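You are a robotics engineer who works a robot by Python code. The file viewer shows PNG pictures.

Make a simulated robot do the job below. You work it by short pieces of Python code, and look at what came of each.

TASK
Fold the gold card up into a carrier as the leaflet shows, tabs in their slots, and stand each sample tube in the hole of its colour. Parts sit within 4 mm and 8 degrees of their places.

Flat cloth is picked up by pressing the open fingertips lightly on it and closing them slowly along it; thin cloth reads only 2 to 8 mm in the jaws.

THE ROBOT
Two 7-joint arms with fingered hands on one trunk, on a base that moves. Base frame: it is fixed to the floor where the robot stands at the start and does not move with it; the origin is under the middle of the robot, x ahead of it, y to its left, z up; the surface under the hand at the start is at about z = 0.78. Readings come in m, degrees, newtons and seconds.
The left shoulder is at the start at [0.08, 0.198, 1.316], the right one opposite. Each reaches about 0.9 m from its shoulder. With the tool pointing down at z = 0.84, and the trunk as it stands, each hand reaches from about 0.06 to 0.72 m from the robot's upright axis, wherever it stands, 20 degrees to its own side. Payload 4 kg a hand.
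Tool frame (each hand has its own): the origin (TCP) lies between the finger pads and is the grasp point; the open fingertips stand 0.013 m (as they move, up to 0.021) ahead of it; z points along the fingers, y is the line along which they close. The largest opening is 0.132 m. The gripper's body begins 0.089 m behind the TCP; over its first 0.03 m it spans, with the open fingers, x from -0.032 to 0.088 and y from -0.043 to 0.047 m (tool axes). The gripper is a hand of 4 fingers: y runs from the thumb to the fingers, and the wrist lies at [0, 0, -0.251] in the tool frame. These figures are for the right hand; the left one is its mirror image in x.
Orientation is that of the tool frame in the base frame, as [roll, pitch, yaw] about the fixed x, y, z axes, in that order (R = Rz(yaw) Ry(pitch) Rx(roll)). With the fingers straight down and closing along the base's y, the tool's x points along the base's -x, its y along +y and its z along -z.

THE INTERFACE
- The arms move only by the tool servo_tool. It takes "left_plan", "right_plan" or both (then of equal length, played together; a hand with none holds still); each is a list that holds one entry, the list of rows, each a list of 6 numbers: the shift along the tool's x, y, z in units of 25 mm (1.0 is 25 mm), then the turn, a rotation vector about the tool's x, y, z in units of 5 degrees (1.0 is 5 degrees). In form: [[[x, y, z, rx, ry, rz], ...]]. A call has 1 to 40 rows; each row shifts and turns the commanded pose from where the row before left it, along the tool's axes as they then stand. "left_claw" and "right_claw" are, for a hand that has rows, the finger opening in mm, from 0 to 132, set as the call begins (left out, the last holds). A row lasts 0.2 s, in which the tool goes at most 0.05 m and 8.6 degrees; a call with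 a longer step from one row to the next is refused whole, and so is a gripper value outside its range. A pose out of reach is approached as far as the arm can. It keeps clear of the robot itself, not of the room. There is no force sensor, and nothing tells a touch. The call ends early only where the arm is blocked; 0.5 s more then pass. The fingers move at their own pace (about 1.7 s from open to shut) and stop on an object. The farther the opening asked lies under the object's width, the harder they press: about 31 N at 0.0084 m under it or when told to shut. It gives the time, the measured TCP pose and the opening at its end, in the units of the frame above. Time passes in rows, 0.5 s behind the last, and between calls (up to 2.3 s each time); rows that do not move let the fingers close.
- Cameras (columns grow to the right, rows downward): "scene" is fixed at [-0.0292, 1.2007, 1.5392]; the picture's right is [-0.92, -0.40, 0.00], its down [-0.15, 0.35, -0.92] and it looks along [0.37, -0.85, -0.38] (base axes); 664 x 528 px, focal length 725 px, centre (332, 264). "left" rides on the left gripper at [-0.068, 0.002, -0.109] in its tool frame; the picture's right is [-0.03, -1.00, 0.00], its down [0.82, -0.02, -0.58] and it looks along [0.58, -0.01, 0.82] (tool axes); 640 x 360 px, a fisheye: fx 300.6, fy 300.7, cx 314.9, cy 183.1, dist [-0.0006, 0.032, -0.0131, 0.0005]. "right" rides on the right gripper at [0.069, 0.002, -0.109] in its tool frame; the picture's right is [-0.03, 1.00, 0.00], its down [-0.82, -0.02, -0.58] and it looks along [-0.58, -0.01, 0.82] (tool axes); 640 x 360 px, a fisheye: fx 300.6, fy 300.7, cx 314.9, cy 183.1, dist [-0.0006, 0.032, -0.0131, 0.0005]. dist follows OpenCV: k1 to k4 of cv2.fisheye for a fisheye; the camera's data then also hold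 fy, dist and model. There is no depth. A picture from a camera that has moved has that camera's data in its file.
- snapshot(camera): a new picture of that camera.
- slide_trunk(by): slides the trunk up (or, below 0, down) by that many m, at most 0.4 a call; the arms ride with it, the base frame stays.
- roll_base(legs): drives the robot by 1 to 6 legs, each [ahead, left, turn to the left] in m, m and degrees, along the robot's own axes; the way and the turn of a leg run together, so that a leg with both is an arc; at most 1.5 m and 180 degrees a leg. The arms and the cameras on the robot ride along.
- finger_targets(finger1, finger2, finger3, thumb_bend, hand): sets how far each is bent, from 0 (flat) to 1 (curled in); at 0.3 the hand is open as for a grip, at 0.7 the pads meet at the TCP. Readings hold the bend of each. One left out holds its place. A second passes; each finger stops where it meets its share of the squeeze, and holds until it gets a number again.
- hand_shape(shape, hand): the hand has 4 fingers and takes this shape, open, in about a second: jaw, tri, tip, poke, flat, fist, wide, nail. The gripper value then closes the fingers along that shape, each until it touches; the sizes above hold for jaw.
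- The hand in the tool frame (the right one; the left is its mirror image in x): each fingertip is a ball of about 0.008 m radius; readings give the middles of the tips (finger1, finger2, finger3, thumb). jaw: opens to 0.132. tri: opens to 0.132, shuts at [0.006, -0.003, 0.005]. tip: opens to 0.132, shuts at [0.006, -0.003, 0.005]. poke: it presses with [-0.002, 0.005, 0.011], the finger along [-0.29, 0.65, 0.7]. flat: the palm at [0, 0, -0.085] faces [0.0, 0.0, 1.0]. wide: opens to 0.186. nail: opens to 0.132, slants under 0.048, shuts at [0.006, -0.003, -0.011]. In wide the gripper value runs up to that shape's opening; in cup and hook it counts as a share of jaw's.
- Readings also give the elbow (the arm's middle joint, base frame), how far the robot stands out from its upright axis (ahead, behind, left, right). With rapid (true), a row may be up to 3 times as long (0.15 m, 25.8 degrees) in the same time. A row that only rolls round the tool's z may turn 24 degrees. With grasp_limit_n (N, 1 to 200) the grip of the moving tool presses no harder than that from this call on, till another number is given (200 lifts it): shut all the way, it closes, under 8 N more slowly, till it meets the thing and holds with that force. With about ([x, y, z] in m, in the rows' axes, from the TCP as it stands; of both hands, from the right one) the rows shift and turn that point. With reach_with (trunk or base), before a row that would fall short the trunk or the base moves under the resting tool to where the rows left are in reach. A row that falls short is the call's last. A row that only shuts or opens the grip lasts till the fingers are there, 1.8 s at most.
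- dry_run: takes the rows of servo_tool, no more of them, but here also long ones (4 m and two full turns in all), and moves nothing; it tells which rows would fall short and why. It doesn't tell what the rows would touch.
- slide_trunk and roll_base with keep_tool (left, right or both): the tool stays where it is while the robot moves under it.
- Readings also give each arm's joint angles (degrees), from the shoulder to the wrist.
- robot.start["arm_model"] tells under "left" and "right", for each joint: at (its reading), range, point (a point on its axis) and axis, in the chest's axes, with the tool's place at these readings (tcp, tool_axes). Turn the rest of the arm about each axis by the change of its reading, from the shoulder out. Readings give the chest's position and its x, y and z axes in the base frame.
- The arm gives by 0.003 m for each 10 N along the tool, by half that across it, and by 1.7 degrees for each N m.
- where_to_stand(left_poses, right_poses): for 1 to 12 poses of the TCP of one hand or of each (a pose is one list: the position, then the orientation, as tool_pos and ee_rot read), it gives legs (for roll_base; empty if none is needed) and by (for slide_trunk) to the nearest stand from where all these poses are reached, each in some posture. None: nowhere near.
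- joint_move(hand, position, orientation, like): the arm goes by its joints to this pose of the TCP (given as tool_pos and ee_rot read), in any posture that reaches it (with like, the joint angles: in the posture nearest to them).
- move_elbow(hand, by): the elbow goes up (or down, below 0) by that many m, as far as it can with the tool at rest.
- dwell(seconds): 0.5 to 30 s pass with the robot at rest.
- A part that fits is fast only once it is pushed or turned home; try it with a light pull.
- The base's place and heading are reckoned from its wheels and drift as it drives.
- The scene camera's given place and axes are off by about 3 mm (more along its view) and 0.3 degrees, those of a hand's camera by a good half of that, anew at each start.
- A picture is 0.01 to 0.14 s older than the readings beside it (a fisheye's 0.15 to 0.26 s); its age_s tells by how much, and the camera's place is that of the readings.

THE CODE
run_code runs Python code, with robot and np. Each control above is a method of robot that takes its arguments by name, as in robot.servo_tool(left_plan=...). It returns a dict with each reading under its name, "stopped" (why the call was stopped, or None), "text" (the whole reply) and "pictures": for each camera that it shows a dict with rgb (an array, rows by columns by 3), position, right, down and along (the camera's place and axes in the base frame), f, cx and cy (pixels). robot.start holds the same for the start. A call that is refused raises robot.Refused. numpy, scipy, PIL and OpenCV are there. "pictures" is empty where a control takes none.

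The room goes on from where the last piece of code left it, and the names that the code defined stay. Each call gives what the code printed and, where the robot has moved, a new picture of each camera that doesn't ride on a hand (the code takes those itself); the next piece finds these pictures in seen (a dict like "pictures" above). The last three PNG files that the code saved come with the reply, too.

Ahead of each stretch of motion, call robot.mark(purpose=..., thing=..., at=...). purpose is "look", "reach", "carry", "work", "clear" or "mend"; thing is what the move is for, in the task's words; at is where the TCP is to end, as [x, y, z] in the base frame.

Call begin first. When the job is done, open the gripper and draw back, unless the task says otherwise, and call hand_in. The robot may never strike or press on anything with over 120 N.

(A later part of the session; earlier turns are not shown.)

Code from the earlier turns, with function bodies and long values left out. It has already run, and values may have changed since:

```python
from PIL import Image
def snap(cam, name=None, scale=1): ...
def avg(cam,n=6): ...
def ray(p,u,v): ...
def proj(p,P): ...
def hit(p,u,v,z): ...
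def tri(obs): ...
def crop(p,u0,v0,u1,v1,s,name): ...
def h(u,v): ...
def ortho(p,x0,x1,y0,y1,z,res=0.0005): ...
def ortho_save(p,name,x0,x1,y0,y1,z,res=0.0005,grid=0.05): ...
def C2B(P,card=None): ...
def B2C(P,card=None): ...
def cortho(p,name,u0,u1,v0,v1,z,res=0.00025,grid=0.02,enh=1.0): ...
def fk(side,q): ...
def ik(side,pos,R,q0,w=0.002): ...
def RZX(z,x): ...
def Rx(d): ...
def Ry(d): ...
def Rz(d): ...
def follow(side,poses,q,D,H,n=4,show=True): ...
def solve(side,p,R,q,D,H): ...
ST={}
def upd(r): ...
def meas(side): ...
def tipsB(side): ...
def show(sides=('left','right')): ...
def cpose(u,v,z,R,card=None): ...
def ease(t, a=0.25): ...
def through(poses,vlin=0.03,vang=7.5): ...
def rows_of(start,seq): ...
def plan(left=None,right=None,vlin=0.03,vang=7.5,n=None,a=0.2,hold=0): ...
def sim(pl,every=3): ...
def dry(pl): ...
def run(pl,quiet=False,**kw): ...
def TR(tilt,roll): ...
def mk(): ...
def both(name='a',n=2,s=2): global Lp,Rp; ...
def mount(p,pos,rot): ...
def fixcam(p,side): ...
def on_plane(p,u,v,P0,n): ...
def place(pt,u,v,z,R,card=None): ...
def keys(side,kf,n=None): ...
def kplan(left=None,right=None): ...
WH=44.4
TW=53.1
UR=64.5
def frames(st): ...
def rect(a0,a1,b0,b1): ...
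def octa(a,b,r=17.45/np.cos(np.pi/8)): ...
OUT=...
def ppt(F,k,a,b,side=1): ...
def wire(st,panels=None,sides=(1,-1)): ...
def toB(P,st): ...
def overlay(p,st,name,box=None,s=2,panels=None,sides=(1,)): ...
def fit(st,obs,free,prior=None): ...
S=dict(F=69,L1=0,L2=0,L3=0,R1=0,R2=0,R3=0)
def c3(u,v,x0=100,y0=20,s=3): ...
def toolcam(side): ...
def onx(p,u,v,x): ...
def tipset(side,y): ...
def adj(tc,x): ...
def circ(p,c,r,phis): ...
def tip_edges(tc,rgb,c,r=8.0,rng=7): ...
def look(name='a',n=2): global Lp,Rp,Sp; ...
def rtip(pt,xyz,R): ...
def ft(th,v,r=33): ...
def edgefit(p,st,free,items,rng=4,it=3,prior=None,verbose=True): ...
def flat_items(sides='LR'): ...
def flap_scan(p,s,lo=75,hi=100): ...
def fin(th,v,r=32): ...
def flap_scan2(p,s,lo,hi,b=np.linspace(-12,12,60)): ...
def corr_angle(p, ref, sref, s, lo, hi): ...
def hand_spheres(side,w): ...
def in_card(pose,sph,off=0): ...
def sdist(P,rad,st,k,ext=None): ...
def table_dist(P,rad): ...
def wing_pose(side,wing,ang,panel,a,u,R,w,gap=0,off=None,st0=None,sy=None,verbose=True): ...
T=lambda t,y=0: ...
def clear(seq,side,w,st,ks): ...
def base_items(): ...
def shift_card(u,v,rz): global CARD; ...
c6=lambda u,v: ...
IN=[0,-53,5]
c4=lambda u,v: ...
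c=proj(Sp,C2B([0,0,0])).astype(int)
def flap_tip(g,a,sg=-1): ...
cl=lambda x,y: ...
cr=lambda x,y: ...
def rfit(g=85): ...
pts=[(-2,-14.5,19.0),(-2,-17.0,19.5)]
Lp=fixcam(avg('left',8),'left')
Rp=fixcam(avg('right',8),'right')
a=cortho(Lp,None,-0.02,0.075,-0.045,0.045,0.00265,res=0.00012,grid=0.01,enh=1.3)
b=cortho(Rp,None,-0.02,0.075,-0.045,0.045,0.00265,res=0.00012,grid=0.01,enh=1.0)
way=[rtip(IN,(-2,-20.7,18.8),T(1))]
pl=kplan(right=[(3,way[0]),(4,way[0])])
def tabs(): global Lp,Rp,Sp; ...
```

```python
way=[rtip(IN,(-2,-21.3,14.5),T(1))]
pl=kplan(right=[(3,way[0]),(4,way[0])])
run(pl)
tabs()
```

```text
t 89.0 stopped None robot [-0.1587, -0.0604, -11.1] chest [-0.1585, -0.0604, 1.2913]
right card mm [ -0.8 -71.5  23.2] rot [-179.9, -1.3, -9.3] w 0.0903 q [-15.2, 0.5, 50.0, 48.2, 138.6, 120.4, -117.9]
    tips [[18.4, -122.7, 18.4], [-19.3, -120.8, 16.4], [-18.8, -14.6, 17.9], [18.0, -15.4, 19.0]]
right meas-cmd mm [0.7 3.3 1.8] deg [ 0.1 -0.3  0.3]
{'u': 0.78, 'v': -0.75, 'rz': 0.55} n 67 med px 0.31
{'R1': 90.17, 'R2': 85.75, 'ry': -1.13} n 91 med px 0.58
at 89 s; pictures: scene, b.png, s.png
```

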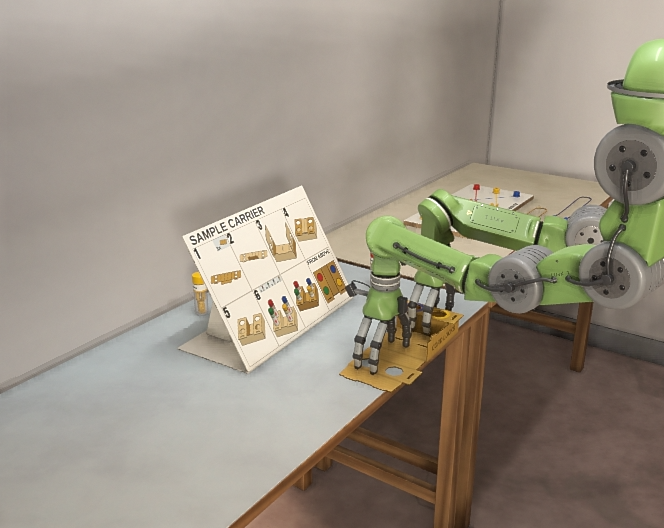

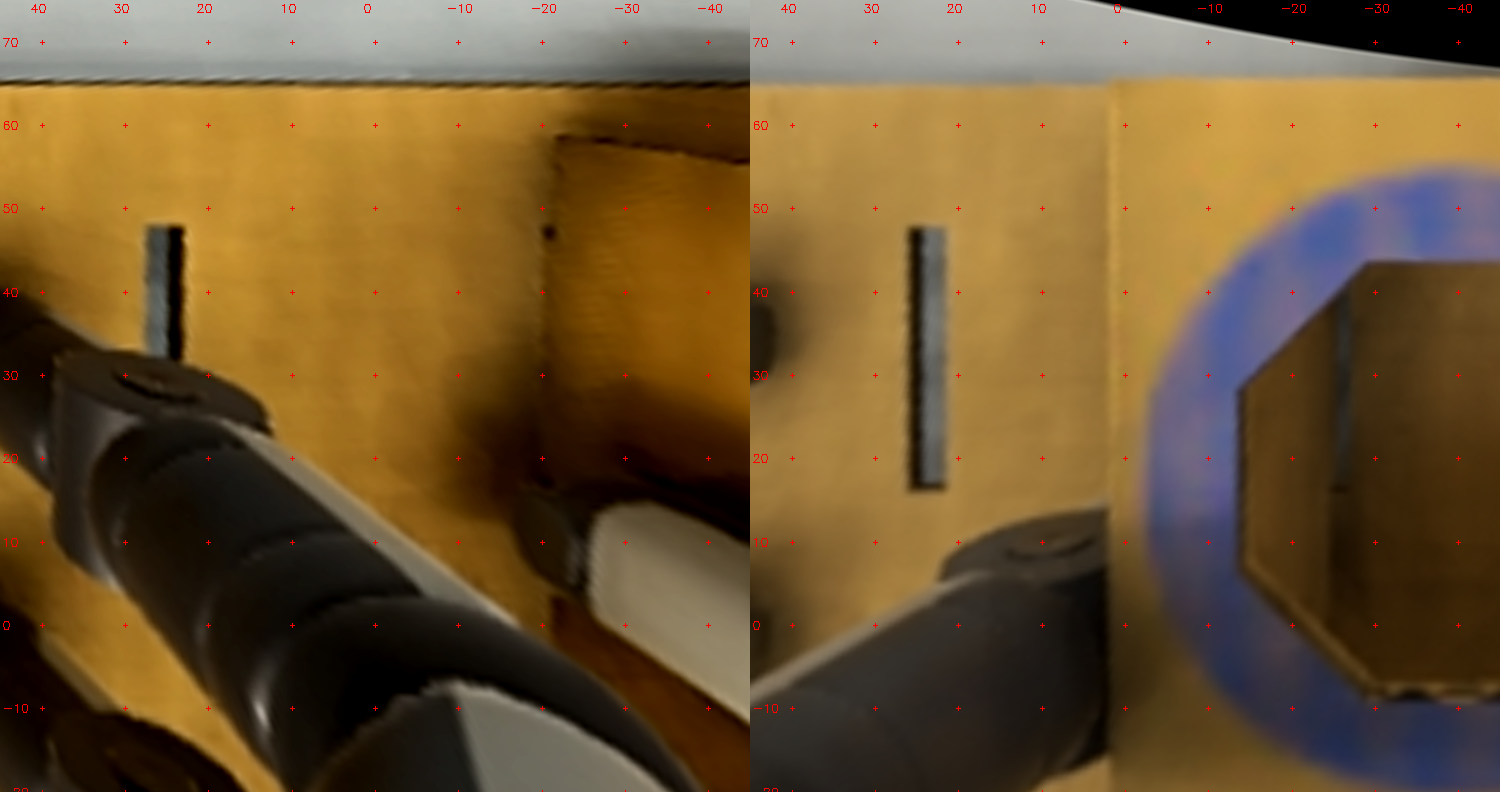

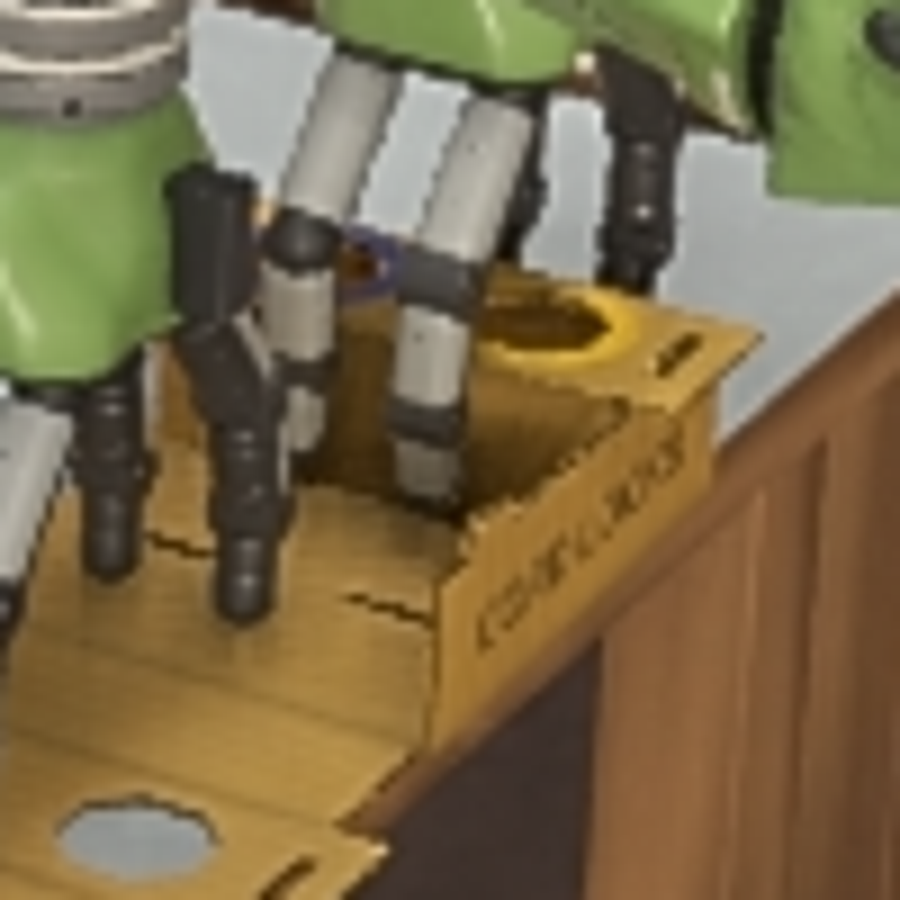

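```python
RH=Rx(12)@TR(0,-90)
print(np.round(RH,2))
HIN=[-18,0,5]     # mid of the inner row of tips
def rhold(z,v=-53.5,u=3.0): return rtip(HIN,(u,v,z),RH)
way=[(2,rtip(IN,(-2,-11,15.5),T(1))),(5,rtip(IN,(-2,-8,62),T(1))),(8,cpose(0,-64,88,Rx(3)@TR(0,-155))),(16,rhold(76)),(17,rhold(76))]
pl=kplan(right=way); sim(pl); dry(pl)
SR=dict(S,R1=90,R2=90,R3=90)
clear(pl['right'],'right',92,SR,['R1','R2','R3','F'])
```

```text
[[-0.   -1.    0.  ]
 [-0.98  0.    0.21]
 [-0.21  0.   -0.98]]
TOO FAST right 20.207628647471985 10.888413074134164
right 0 [ -15.    1.   49.   48.  139.  120. -117.] 0.0 0.0
right 3 [ -16.    1.   54.   48.  135.  126. -120.] 0.0 0.0
right 6 [ -15.    1.   58.   47.  133.  133. -110.] 0.0 0.0
right 9 [-13.   2.  57.  47. 136. 134. -83.] 0.0 0.0
right 12 [-10.   1.  55.  49. 142. 133. -53.] 0.0 0.0
right 15 [ -8.   1.  54.  51. 145. 131. -38.] 0.0 0.0
right 16 [ -8.   1.  54.  51. 145. 131. -38.] 0.0 0.0
17 rows; every row is in reach
right fingertips at the last pose, as now bent (base frame): [[0.299, -0.246, 0.851], [0.306, -0.211, 0.858], [0.412, -0.229, 0.859], [0.405, -0.264, 0.852]]
-2 4 5 6 13 20 25 27 27 25 22 20 17 15 15 15 15
at 89 s; pictures: scene
```

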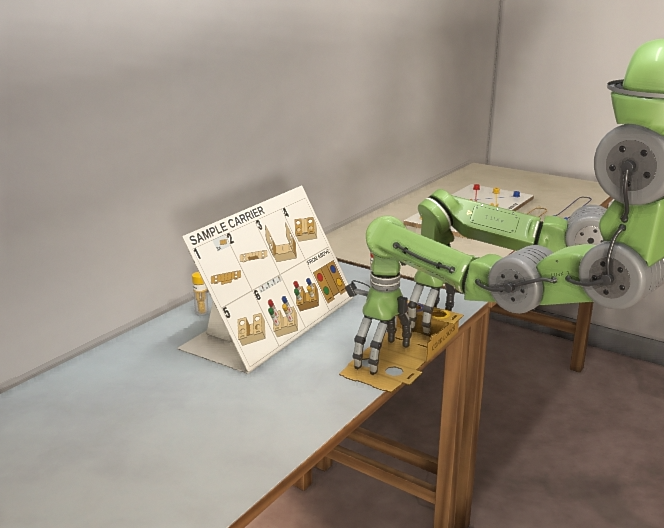

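```python
way=[(2,rtip(IN,(-2,-11,15.5),T(1))),(5,rtip(IN,(-2,-8,62),T(1))),(9,cpose(0,-64,86,Rx(3)@TR(0,-155))),(19,rhold(74)),(20,rhold(74))]
pl=kplan(right=way)
robot.mark(purpose='reach',thing='finished right top of the card, to hold it down',at=[float(x) for x in rhold(56)[0]])
run(pl,right_claw=94)
look()
a=cortho(Lp,None,-0.02,0.075,-0.045,0.045,0.00265,res=0.00012,grid=0.01,enh=1.3)
Image.fromarray(a).save('b.png')
crop(Sp,c[0]-40,c[1]-60,c[0]+60,c[1]+40,9,'s')
```

```text
TOO FAST right 20.682173502138625 8.72281847038021
t 93.4 stopped None robot [-0.1587, -0.0604, -11.1] chest [-0.1581, -0.0609, 1.2913]
right card mm [  4.5 -70.5  77. ] rot [-179.8, 11.8, -99.7] w 0.0943 q [-8.9, 4.5, 42.8, 62.2, 140.4, 137.0, -40.5]
    tips [[-49.4, -86.9, 66.7], [-50.5, -52.1, 74.6], [59.8, -51.6, 76.2], [60.5, -88.3, 68.7]]
right meas-cmd mm [ 0.9  2.2 -0. ] deg [-0.2 -0.2 -0.1]
at 93 s; pictures: scene, a.png, b.png, s.png
```

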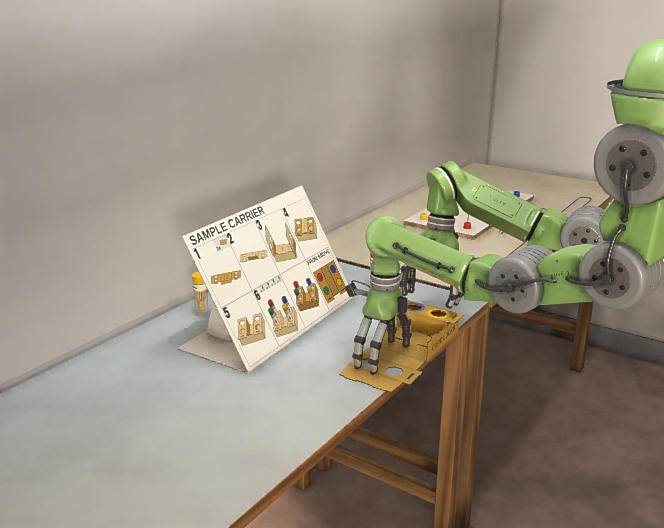

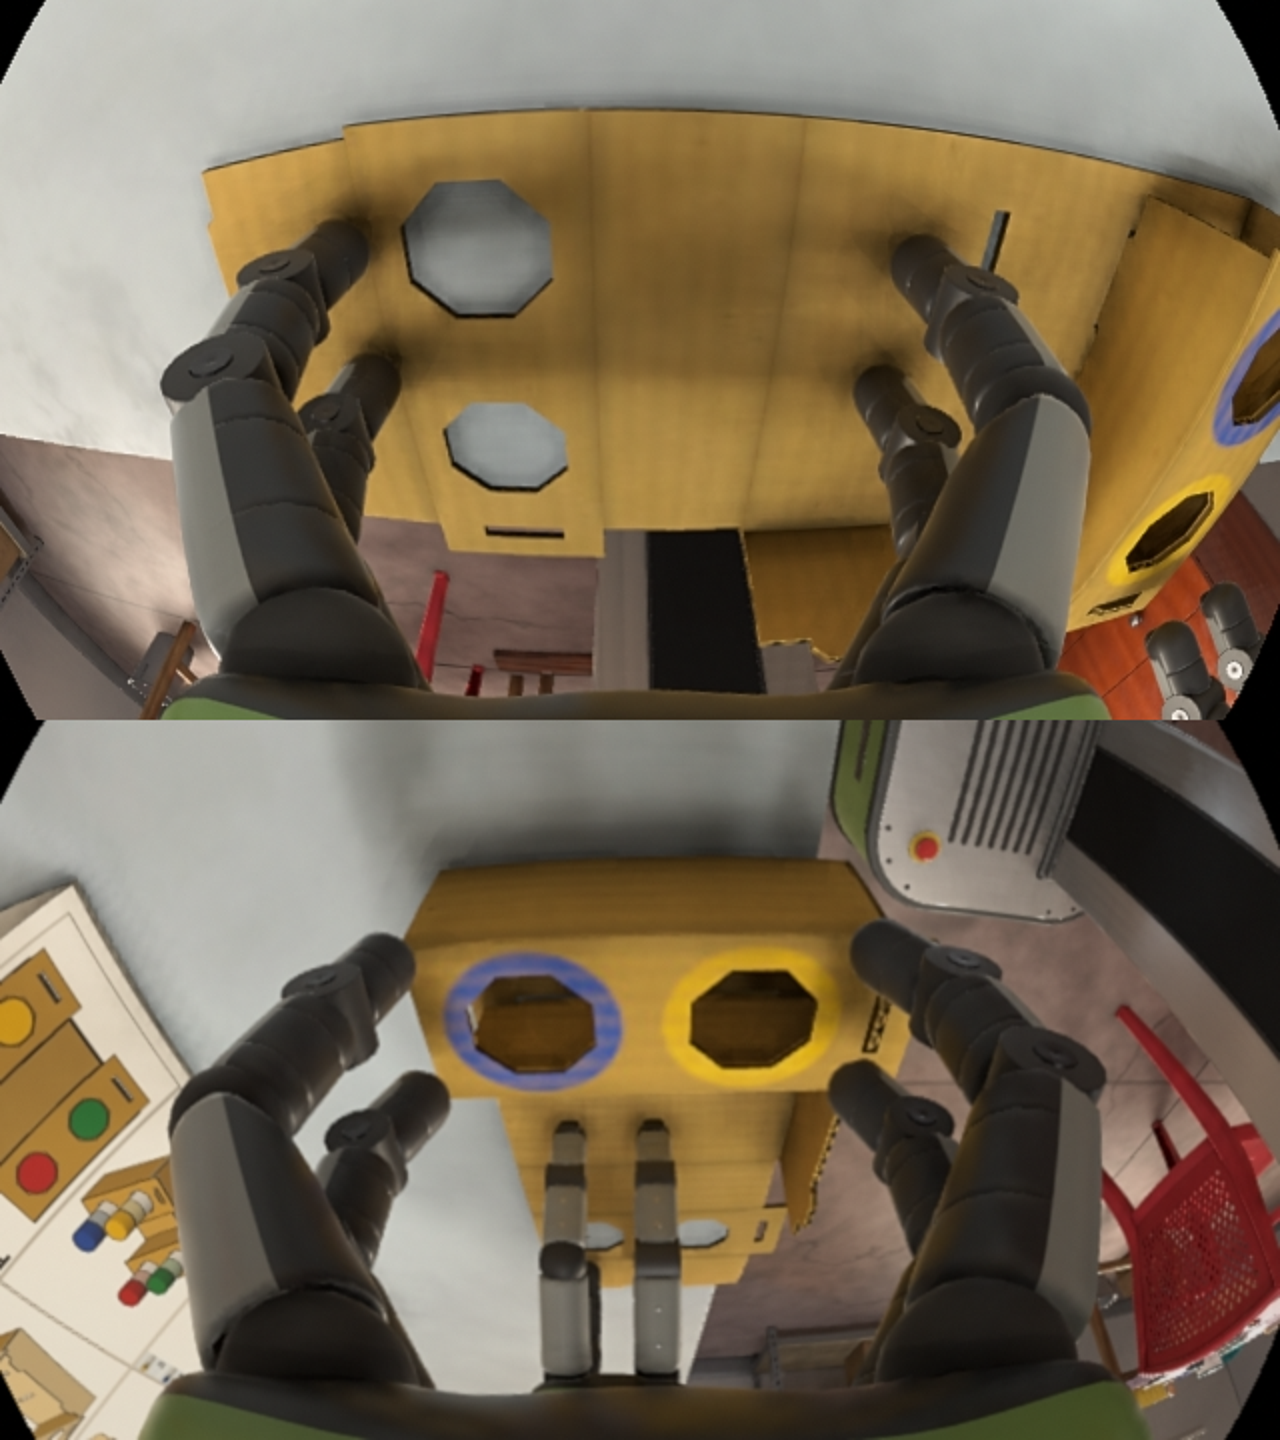

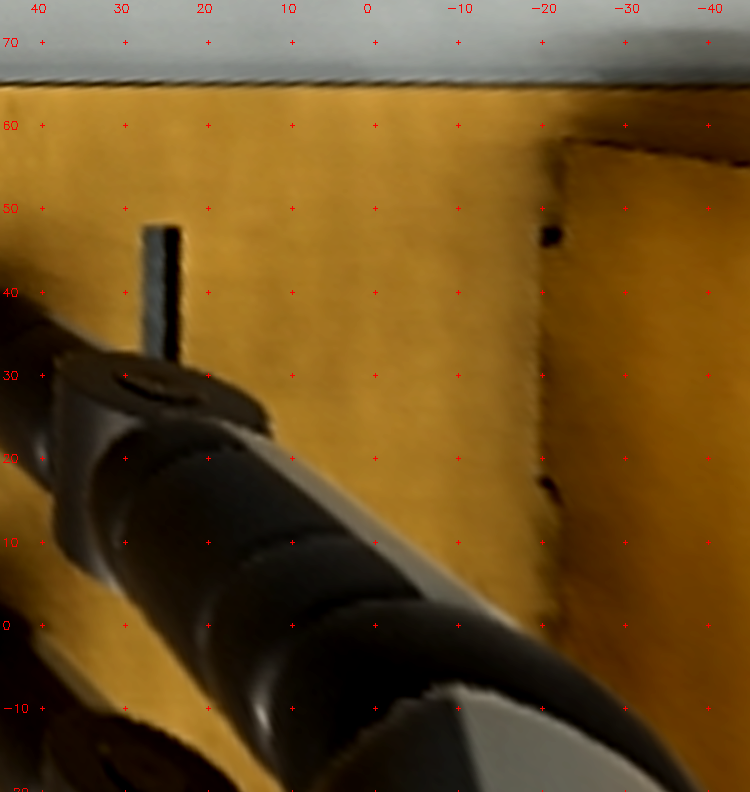

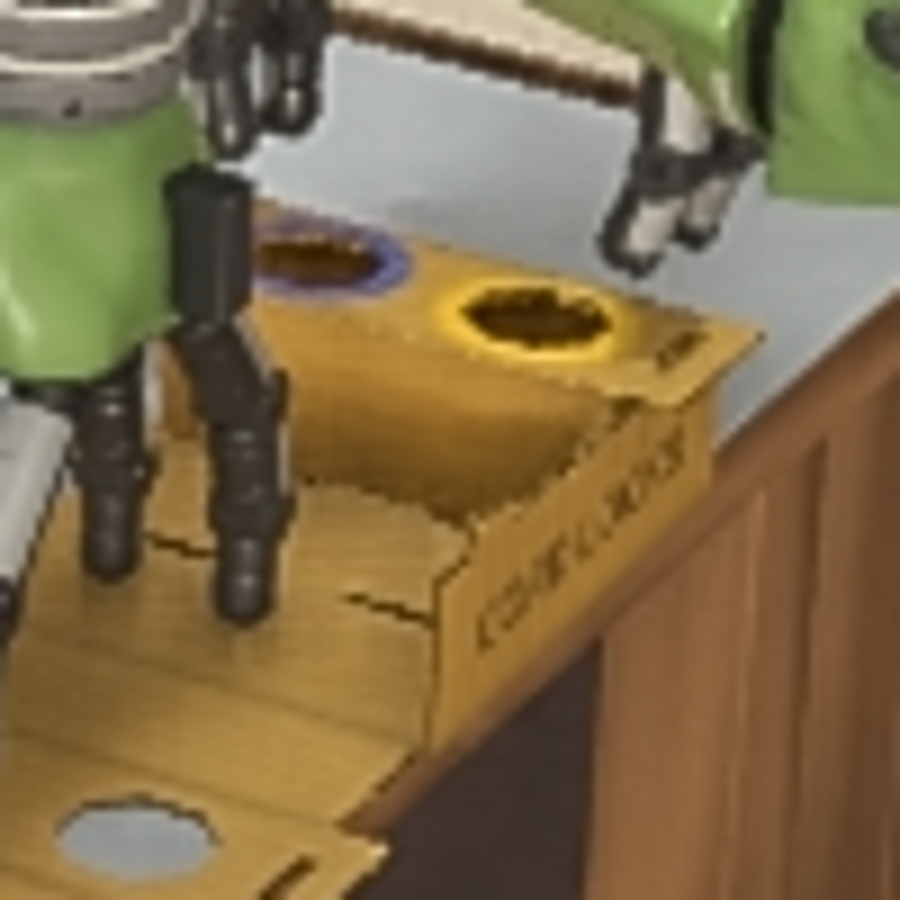

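```python
itR=[('R2',p,-1) for p in OUT['2'][1:]]+[('R2',[(0,-75.8),(TW,-75.8)],-1),('R2',[(0,64.5),(TW,64.5)],-1),('R1',[(0,UR),(WH,UR)],-1)]
st5=edgefit(Rp,dict(SR,R2=87),free=['u','v','R2','z'],items=itR,rng=4)
st6=edgefit(Rp,dict(SR,R2=87),free=['u','v','R2','rz'],items=itR,rng=4)
overlay(Rp,st6,'b',(180,50,480,290),4,panels=['R1','R2','R3','F','base','L2'],sides=(-1,))
# front tab in the scene picture and left camera
crop(Lp,520,230,640,330,8,'c')
```

```text
{'u': 0.7, 'v': -1.05, 'R2': 90.48, 'z': 1.88} n 102 med px 0.34
{'u': 1.22, 'v': -0.34, 'R2': 88.44, 'rz': -0.3} n 95 med px 0.49
at 93 s; pictures: b.png, c.png
```

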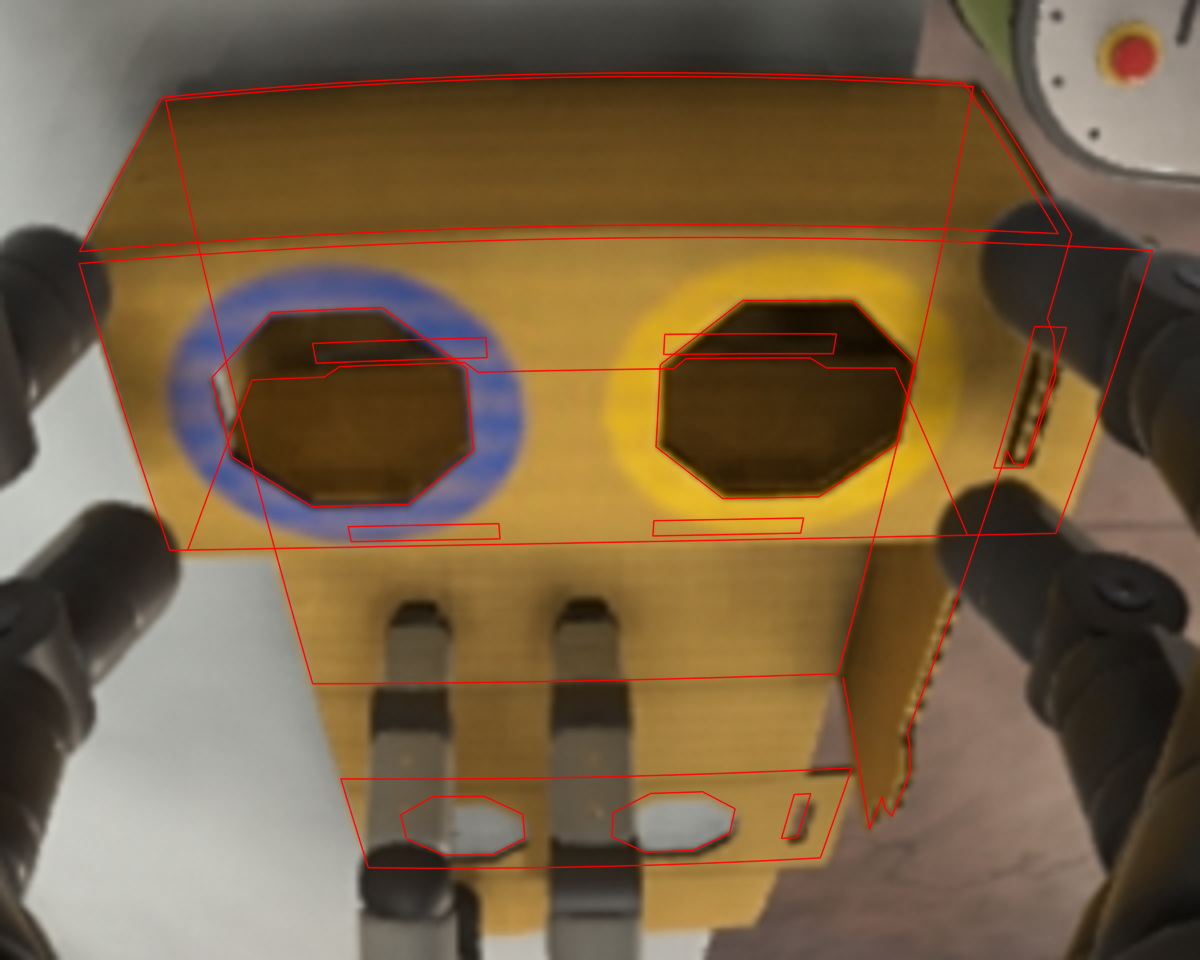

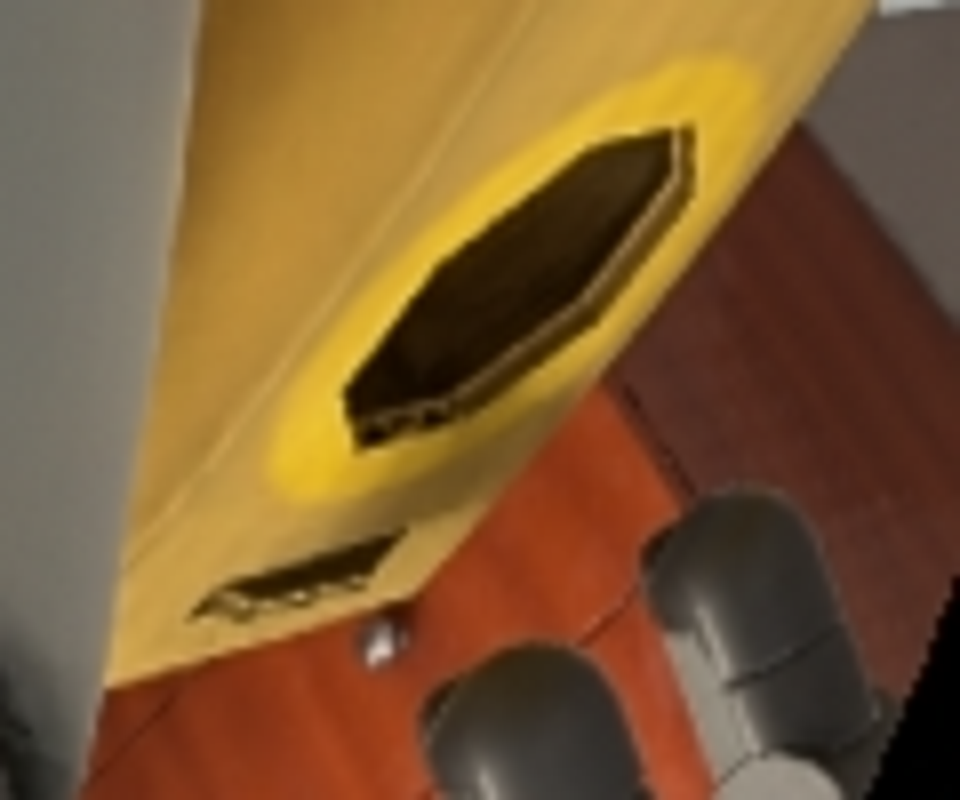

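```python
robot.mark(purpose='work',thing='right top of the card: press it home and hold the card down',at=[float(x) for x in rhold(46)[0]])
pl=kplan(right=[(3,rhold(58,-55.3,2.3)),(6,rhold(46.5,-54.0,2.3)),(7,rhold(46.5,-54.0,2.3))])
run(pl)
look()
a=cortho(fixcam(avg('left',6),'left'),None,-0.02,0.075,-0.045,0.045,0.00265,res=0.00012,grid=0.01,enh=1.3)
Image.fromarray(a).save('b.png')
crop(Sp,c[0]-40,c[1]-60,c[0]+60,c[1]+40,9,'s')
st5=edgefit(Rp,dict(SR,R2=89),free=['u','v','R2','z'],items=itR,rng=4)
stb=edgefit(Lp,dict(S),free=['u','v','rz'],items=flat_items('L'))
```

```text
t 95.2 stopped None robot [-0.1587, -0.0604, -11.1] chest [-0.1594, -0.0609, 1.2904]
right card mm [  5.2 -71.6  57.6] rot [-179.7, 12.2, -99.7] w 0.0932 q [-8.6, 5.7, 39.0, 62.1, 144.3, 132.0, -37.9]
    tips [[-48.7, -87.9, 47.1], [-51.6, -53.4, 56.5], [58.6, -52.3, 57.6], [61.2, -89.3, 49.3]]
right meas-cmd mm [2.3 1.6 8.1] deg [ 0.2 -0.3 -0.2]
{'u': 0.28, 'v': -1.01, 'R2': 92.72, 'z': 2.8} n 77 med px 0.33
{'u': 0.21, 'v': 1.38, 'rz': -0.1} n 216 med px 0.47
at 95 s; pictures: scene, a.png, b.png, s.png
```

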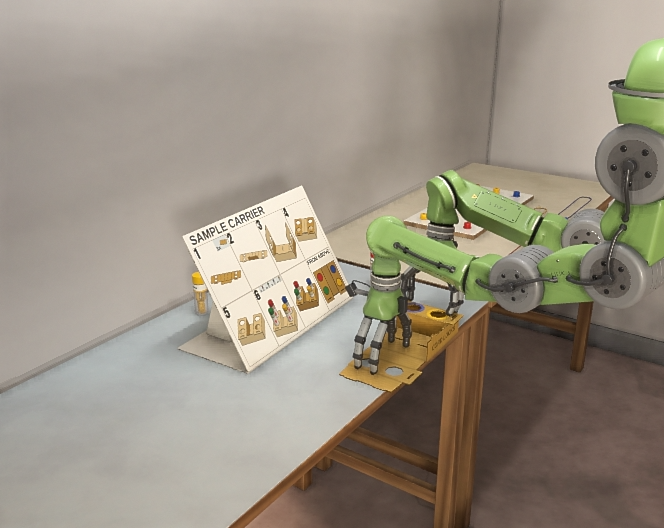

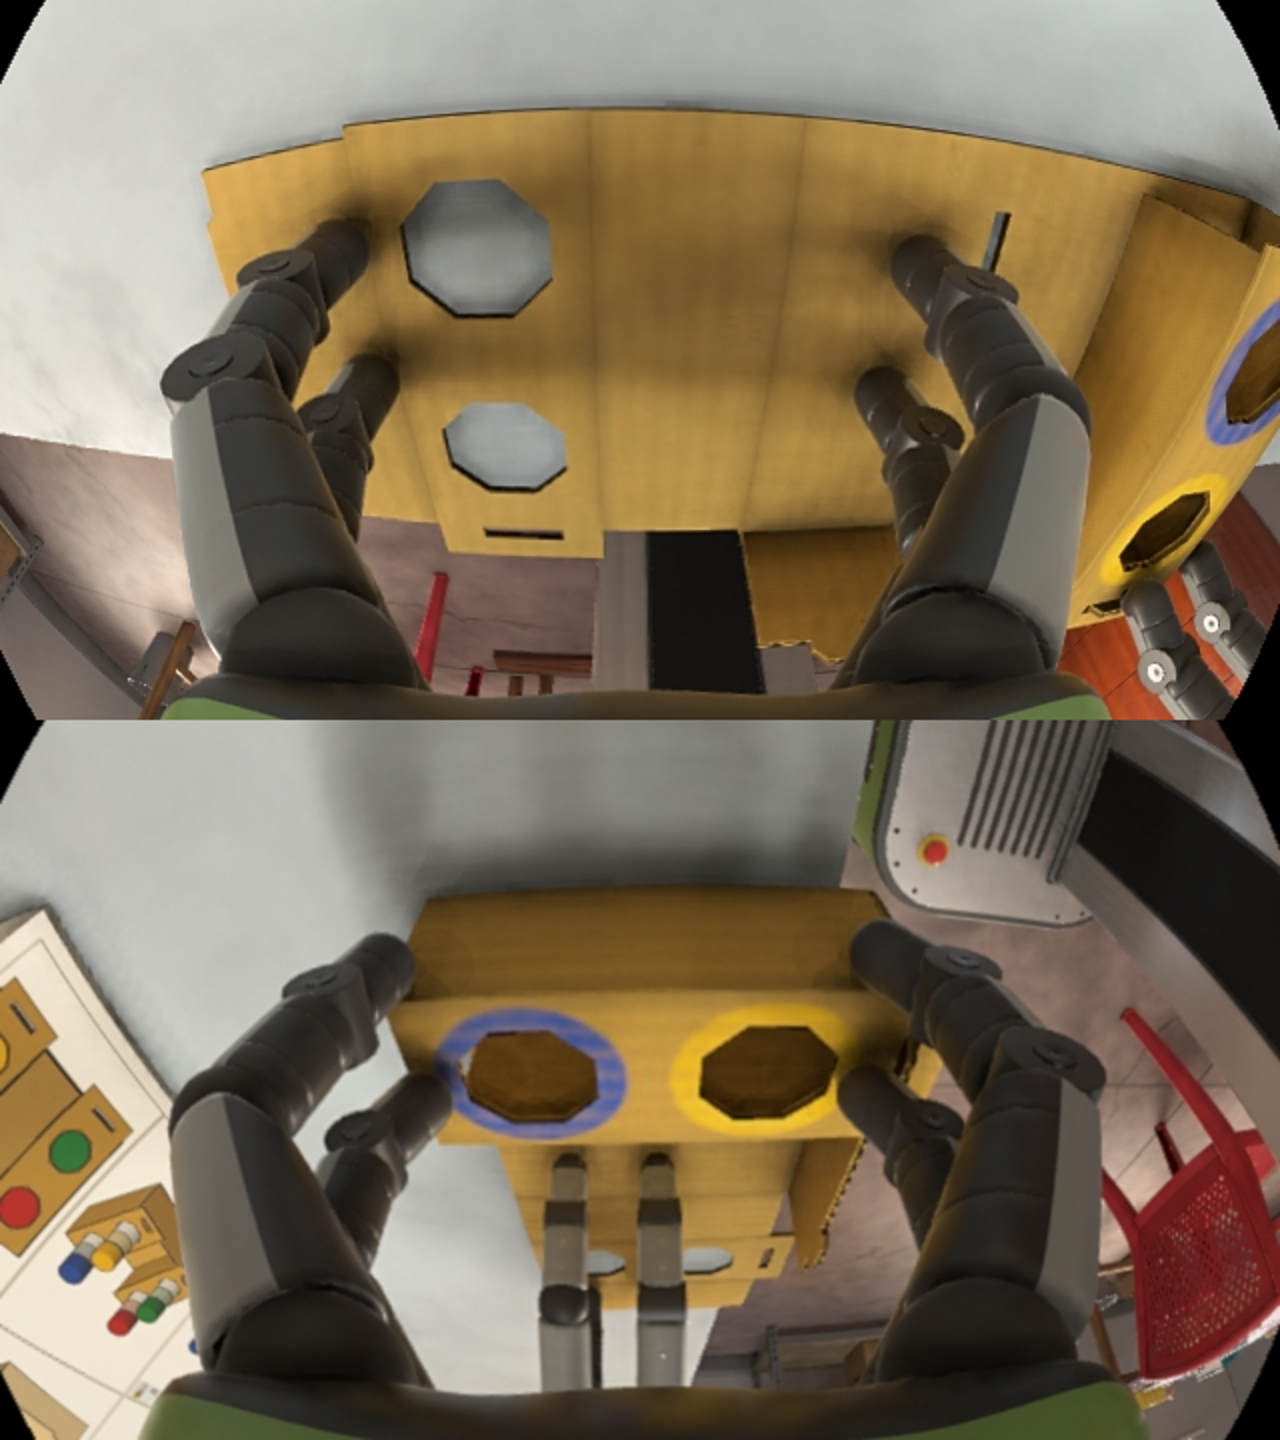

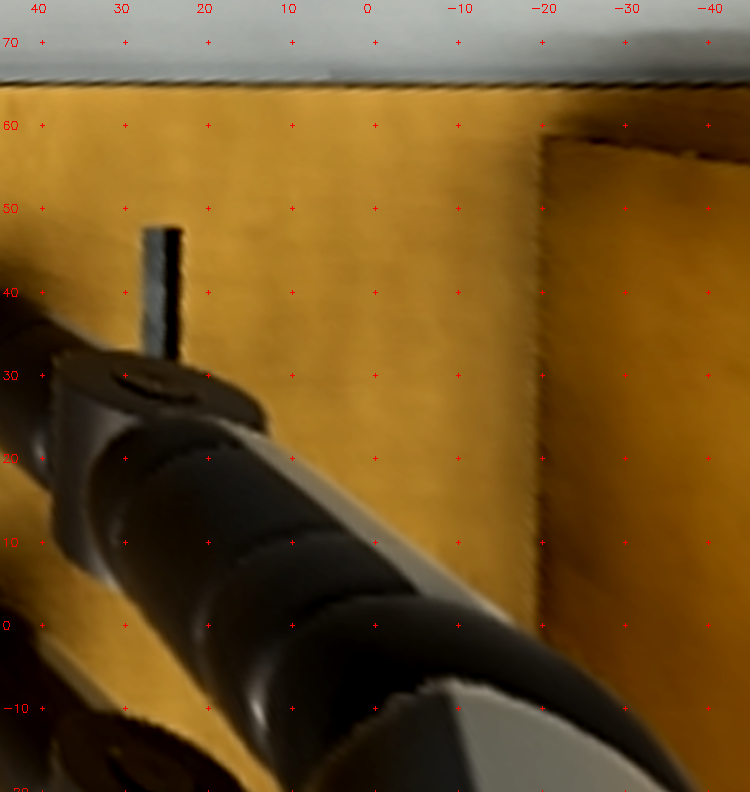

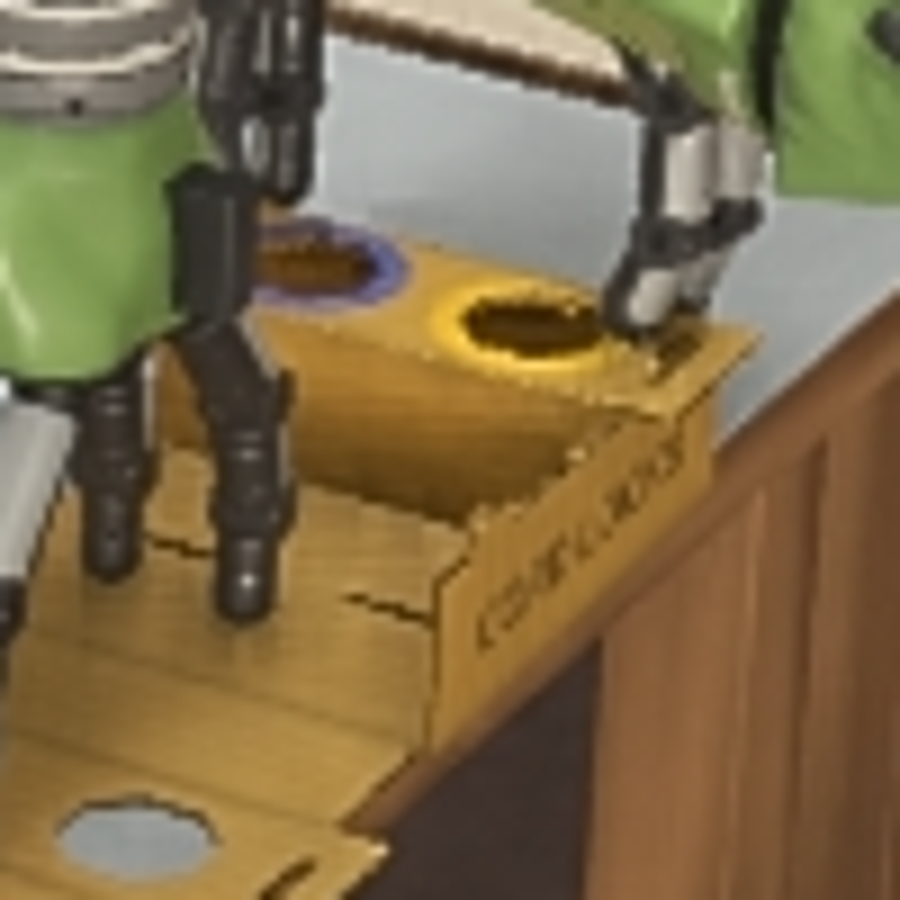

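```python
OFL=np.array([0.2,1.4,0.6])
TL=lambda t,y=0:Rz(-y)@TR(t,0)
def ltip(pt,xyz,R): return place(pt,*(np.array(xyz)+OFL),R)
W=90
LW=lambda ang,pn,a,u,R,gap=0:wing_pose('left','L',ang,pn,a,u,R,W,gap,off=OFL,st0=SR)
L0=LW((0,0,0),2,44,-62,TL(50,-9),8)
L1=LW((12,7,0),2,43,-60,TL(50,-9))
L2=LW((26,10,0),2,45,-57,TL(48,-7))
L3=LW((42,10,0),3,3,-54,TL(45,-3))
L4=LW((60,11,0),3,14,-51,TL(41,-1))
L5=LW((74,12,1),3,25,-47,TL(36,5))
L6=LW((84,14,3),3,33,-34,TL(31,11))
L7=LW((94,15,4),3,37,-14,TL(23,11))
L8=LW((104,17,4),3,38,0,TL(15,6))
L9=LW((104,32,6),3,36,10,TL(8,1))
for nm,p in (('L0',L0),('L8',L8),('L9',L9)): print(nm,np.round(B2C(p[0])*1000), np.round(B2C(p[0]+p[1]@np.array(IN)/1000)*1000))
A1=cpose(12,122,42,TL(3)); A2=cpose(-55,190,42,TL(27,-5)); A3=cpose(-103,218,-5,TL(46,-9))
pl=kplan(left=[(3,A1),(7,A2),(11,A3),(15,L0),(16,L0)],right=[(4,rhold(44,-54.0,2.3)),(16,rhold(44,-54.0,2.3))])
sph=hand_spheres('left',100)
print(' '.join('%.0f'%min([table_dist(P,sph[:,3]).min()]+[sdist(P,sph[:,3],SR,k).min() for k in ('L1','L2','L3','F','base')]) for P in [in_card(ps,sph,OFL) for ps in pl['left']]))
sim({'left':pl['left']}); dry(pl)
```

```text
(0, 0, 0) tip [-62. 166. -34.] touch panel 2 sph 61 at a=38 u=-84 | table 6 flap 74 hand 201 wing-other 131
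(12, 7, 0) tip [-60. 171.  -4.] touch panel 2 sph 61 at a=43 u=-82 | table 4 flap 78 hand 201 wing-other 131
(26, 10, 0) tip [-57. 172.  21.] touch panel 2 sph 62 at a=54 u=-83 | table 14 flap 80 hand 201 wing-other 131
(42, 10, 0) tip [-54. 159.  64.] touch panel 3 sph 58 at a=10 u=-65 | table 41 flap 73 hand 191 wing-other 131
(60, 11, 0) tip [-51. 138.  98.] touch panel 3 sph 60 at a=30 u=-67 | table 71 flap 57 hand 175 wing-other 131
(74, 12, 1) tip [-47. 109. 121.] touch panel 3 sph 60 at a=45 u=-62 | table 93 flap 51 hand 151 wing-other 130
(84, 14, 3) tip [-34.  78. 133.] touch panel 3 sph 54 at a=33 u=-34 | table 104 flap 54 hand 124 wing-other 118
(94, 15, 4) tip [-14.  52. 134.] touch panel 3 sph 54 at a=37 u=-14 | table 110 flap 61 hand 93 wing-other 94
(104, 17, 4) tip [  0.  28. 129.] touch panel 3 sph 18 at a=28 u=-35 | table 110 flap 64 hand 62 wing-other 66
(104, 32, 6) tip [ 10.   8. 115.] touch panel 3 sph 18 at a=32 u=-26 | table 100 flap 60 hand 42 wing-other 43
L0 [-85. 217. -44.] [-73. 165. -47.]
L8 [-13.  84. 129.] [-17.  31. 124.]
L9 [ -7.  63. 118.] [ -8.  10. 113.]
-4 14 24 22 20 18 17 10 6 4 -6 -3 1 4 5 5
left 0 [ -11.    2.   53.   40.  139.  116. -117.] 0.0 0.0
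left 3 [ -10.  -11.   61.   51.  140.  116. -117.] 0.0 0.0
left 6 [  -5.  -42.   59.   84.  148.   91. -105.] 0.0 0.0
left 9 [ -6. -54.  46.  95. 151.  54. -82.] 0.0 0.0
left 12 [ -7. -50.  39.  89. 145.  39. -67.] 0.0 0.0
left 15 [ -7. -47.  37.  86. 143.  36. -63.] 0.0 0.0
16 rows; every row is in reach
left fingertips at the last pose, as now bent (base frame): [[0.33, 0.128, 0.747], [0.308, 0.128, 0.719], [0.306, -0.004, 0.72], [0.329, -0.004, 0.747]]
right fingertips at the last pose, as now bent (base frame): [[0.296, -0.246, 0.818], [0.298, -0.211, 0.828], [0.408, -0.229, 0.827], [0.404, -0.265, 0.819]]
at 95 s; pictures: scene
```

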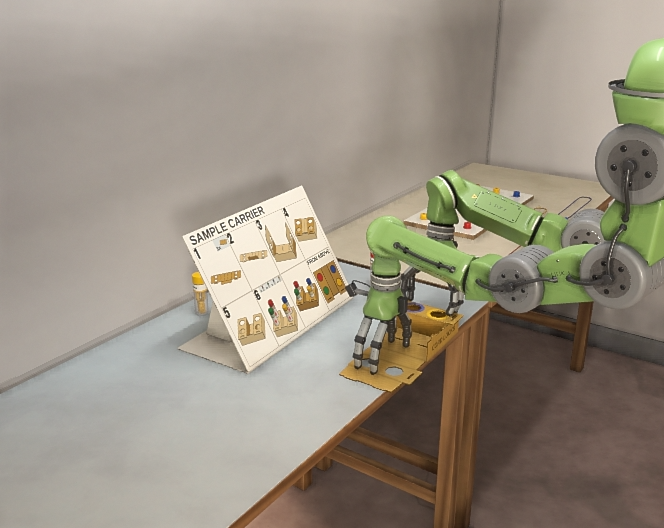

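```python
A1=cpose(12,122,42,TL(3)); A2=cpose(-60,190,42,TL(27,-5)); A3=cpose(-114,217,-20,TL(47,-9))
pl=kplan(left=[(3,A1),(7,A2),(12,A3),(16,L0),(17,L0)],right=[(3,rhold(44,-54.0,2.3)),(17,rhold(44,-54.0,2.3))])
sph=hand_spheres('left',92)
cl_=[min([table_dist(P,sph[:,3]).min()]+[sdist(P,sph[:,3],SR,k).min() for k in ('L1','L2','L3','F','base')]) for P in [in_card(ps,sph,OFL) for ps in pl['left']]]
print(np.round(cl_))
if min(cl_[1:])>3:
    robot.mark(purpose='reach',thing='left wing of the card, under its overhang',at=[float(x) for x in L0[0]])
    run(pl,left_claw=90)
    look()
    stb=edgefit(Lp,dict(S),free=['u','v','rz','z'],items=flat_items('L'))
    overlay(Lp,stb,'b',None,2,panels=['base','F','L1','L2','L3'])
```

```text
[-4. 14. 24. 22. 20. 18. 17. 11. 10.  3.  2.  9. 11. 10.  7.  6.  6.]
at 95 s; pictures: none, as the robot has not moved
```

```python
A25=cpose(-103,210,12,TL(41,-8))
pl=kplan(left=[(3,A1),(7,A2),(10,A25),(13,cpose(-112,217,-27,TL(49,-9))),(16,L0),(17,L0)],right=[(3,rhold(44,-54.0,2.3)),(17,rhold(44,-54.0,2.3))])
cl_=[min([table_dist(P,sph[:,3]).min()]+[sdist(P,sph[:,3],SR,k).min() for k in ('L1','L2','L3','F','base')]) for P in [in_card(ps,sph,OFL) for ps in pl['left']]]
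print(np.round(cl_))
if min(cl_[1:])>4:
    robot.mark(purpose='reach',thing='left wing of the card, under its overhang',at=[float(x) for x in L0[0]])
    run(pl,left_claw=90)
    look()
    stb=edgefit(Lp,dict(S),free=['u','v','rz','z'],items=flat_items('L'))
    overlay(Lp,stb,'b',None,2,panels=['base','F','L1','L2','L3'])
```

```text
[-4. 14. 24. 22. 20. 18. 17. 12. 14.  8. -0.  4. 12. 13.  9.  6.  6.]
at 95 s; pictures: none, as the robot has not moved
```

```python
pl=kplan(left=[(3,A1),(7,A2),(10,cpose(-113,210,12,TL(41,-8))),(13,cpose(-118,217,-29,TL(49,-9))),(16,L0),(17,L0)],right=[(3,rhold(44,-54.0,2.3)),(17,rhold(44,-54.0,2.3))])
cl_=[min([table_dist(P,sph[:,3]).min()]+[sdist(P,sph[:,3],SR,k).min() for k in ('L1','L2','L3','F','base')]) for P in [in_card(ps,sph,OFL) for ps in pl['left']]]
print(np.round(cl_))
if min(cl_[1:])>4:
    robot.mark(purpose='reach',thing='left wing of the card, under its overhang',at=[float(x) for x in L0[0]])
    run(pl,left_claw=90)
    look()
    stb=edgefit(Lp,dict(S),free=['u','v','rz','z'],items=flat_items('L'))
    overlay(Lp,stb,'b',None,2,panels=['base','F','L1','L2','L3'])
```

```text
[-4. 14. 24. 22. 20. 18. 17. 14. 19. 12.  7. 11. 18. 17. 10.  6.  6.]
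t 99.6 stopped None robot [-0.1587, -0.0604, -11.1] chest [-0.1599, -0.0597, 1.291]
left card mm [-84.5 217.6 -43.3] rot [-179.9, 49.9, 179.5] w 0.0886 q [-7.2, -44.8, 33.1, 89.1, 144.1, 36.8, -64.8]
    tips [[-77.3, 272.4, -33.1], [-100.7, 268.2, -60.1], [-83.9, 164.7, -60.2], [-60.8, 167.8, -33.2]]
right card mm [  4.8 -71.5  58. ] rot [179.9, 12.5, -99.4] w 0.0947 q [-8.4, 5.9, 39.0, 61.7, 144.3, 132.5, -38.5]
    tips [[-49.0, -88.2, 47.8], [-51.1, -53.5, 57.7], [60.8, -52.8, 56.8], [60.9, -88.9, 49.2]]
left meas-cmd mm [0.8 0.8 0.3] deg [-0.1  0.1  0. ]
right meas-cmd mm [ 1.9  1.6 11. ] deg [0.5 0.1 0.2]
{'u': -0.98, 'v': 2.12, 'rz': 0.15, 'z': -0.74} n 123 med px 0.29
at 100 s; pictures: scene, a.png, b.png
```

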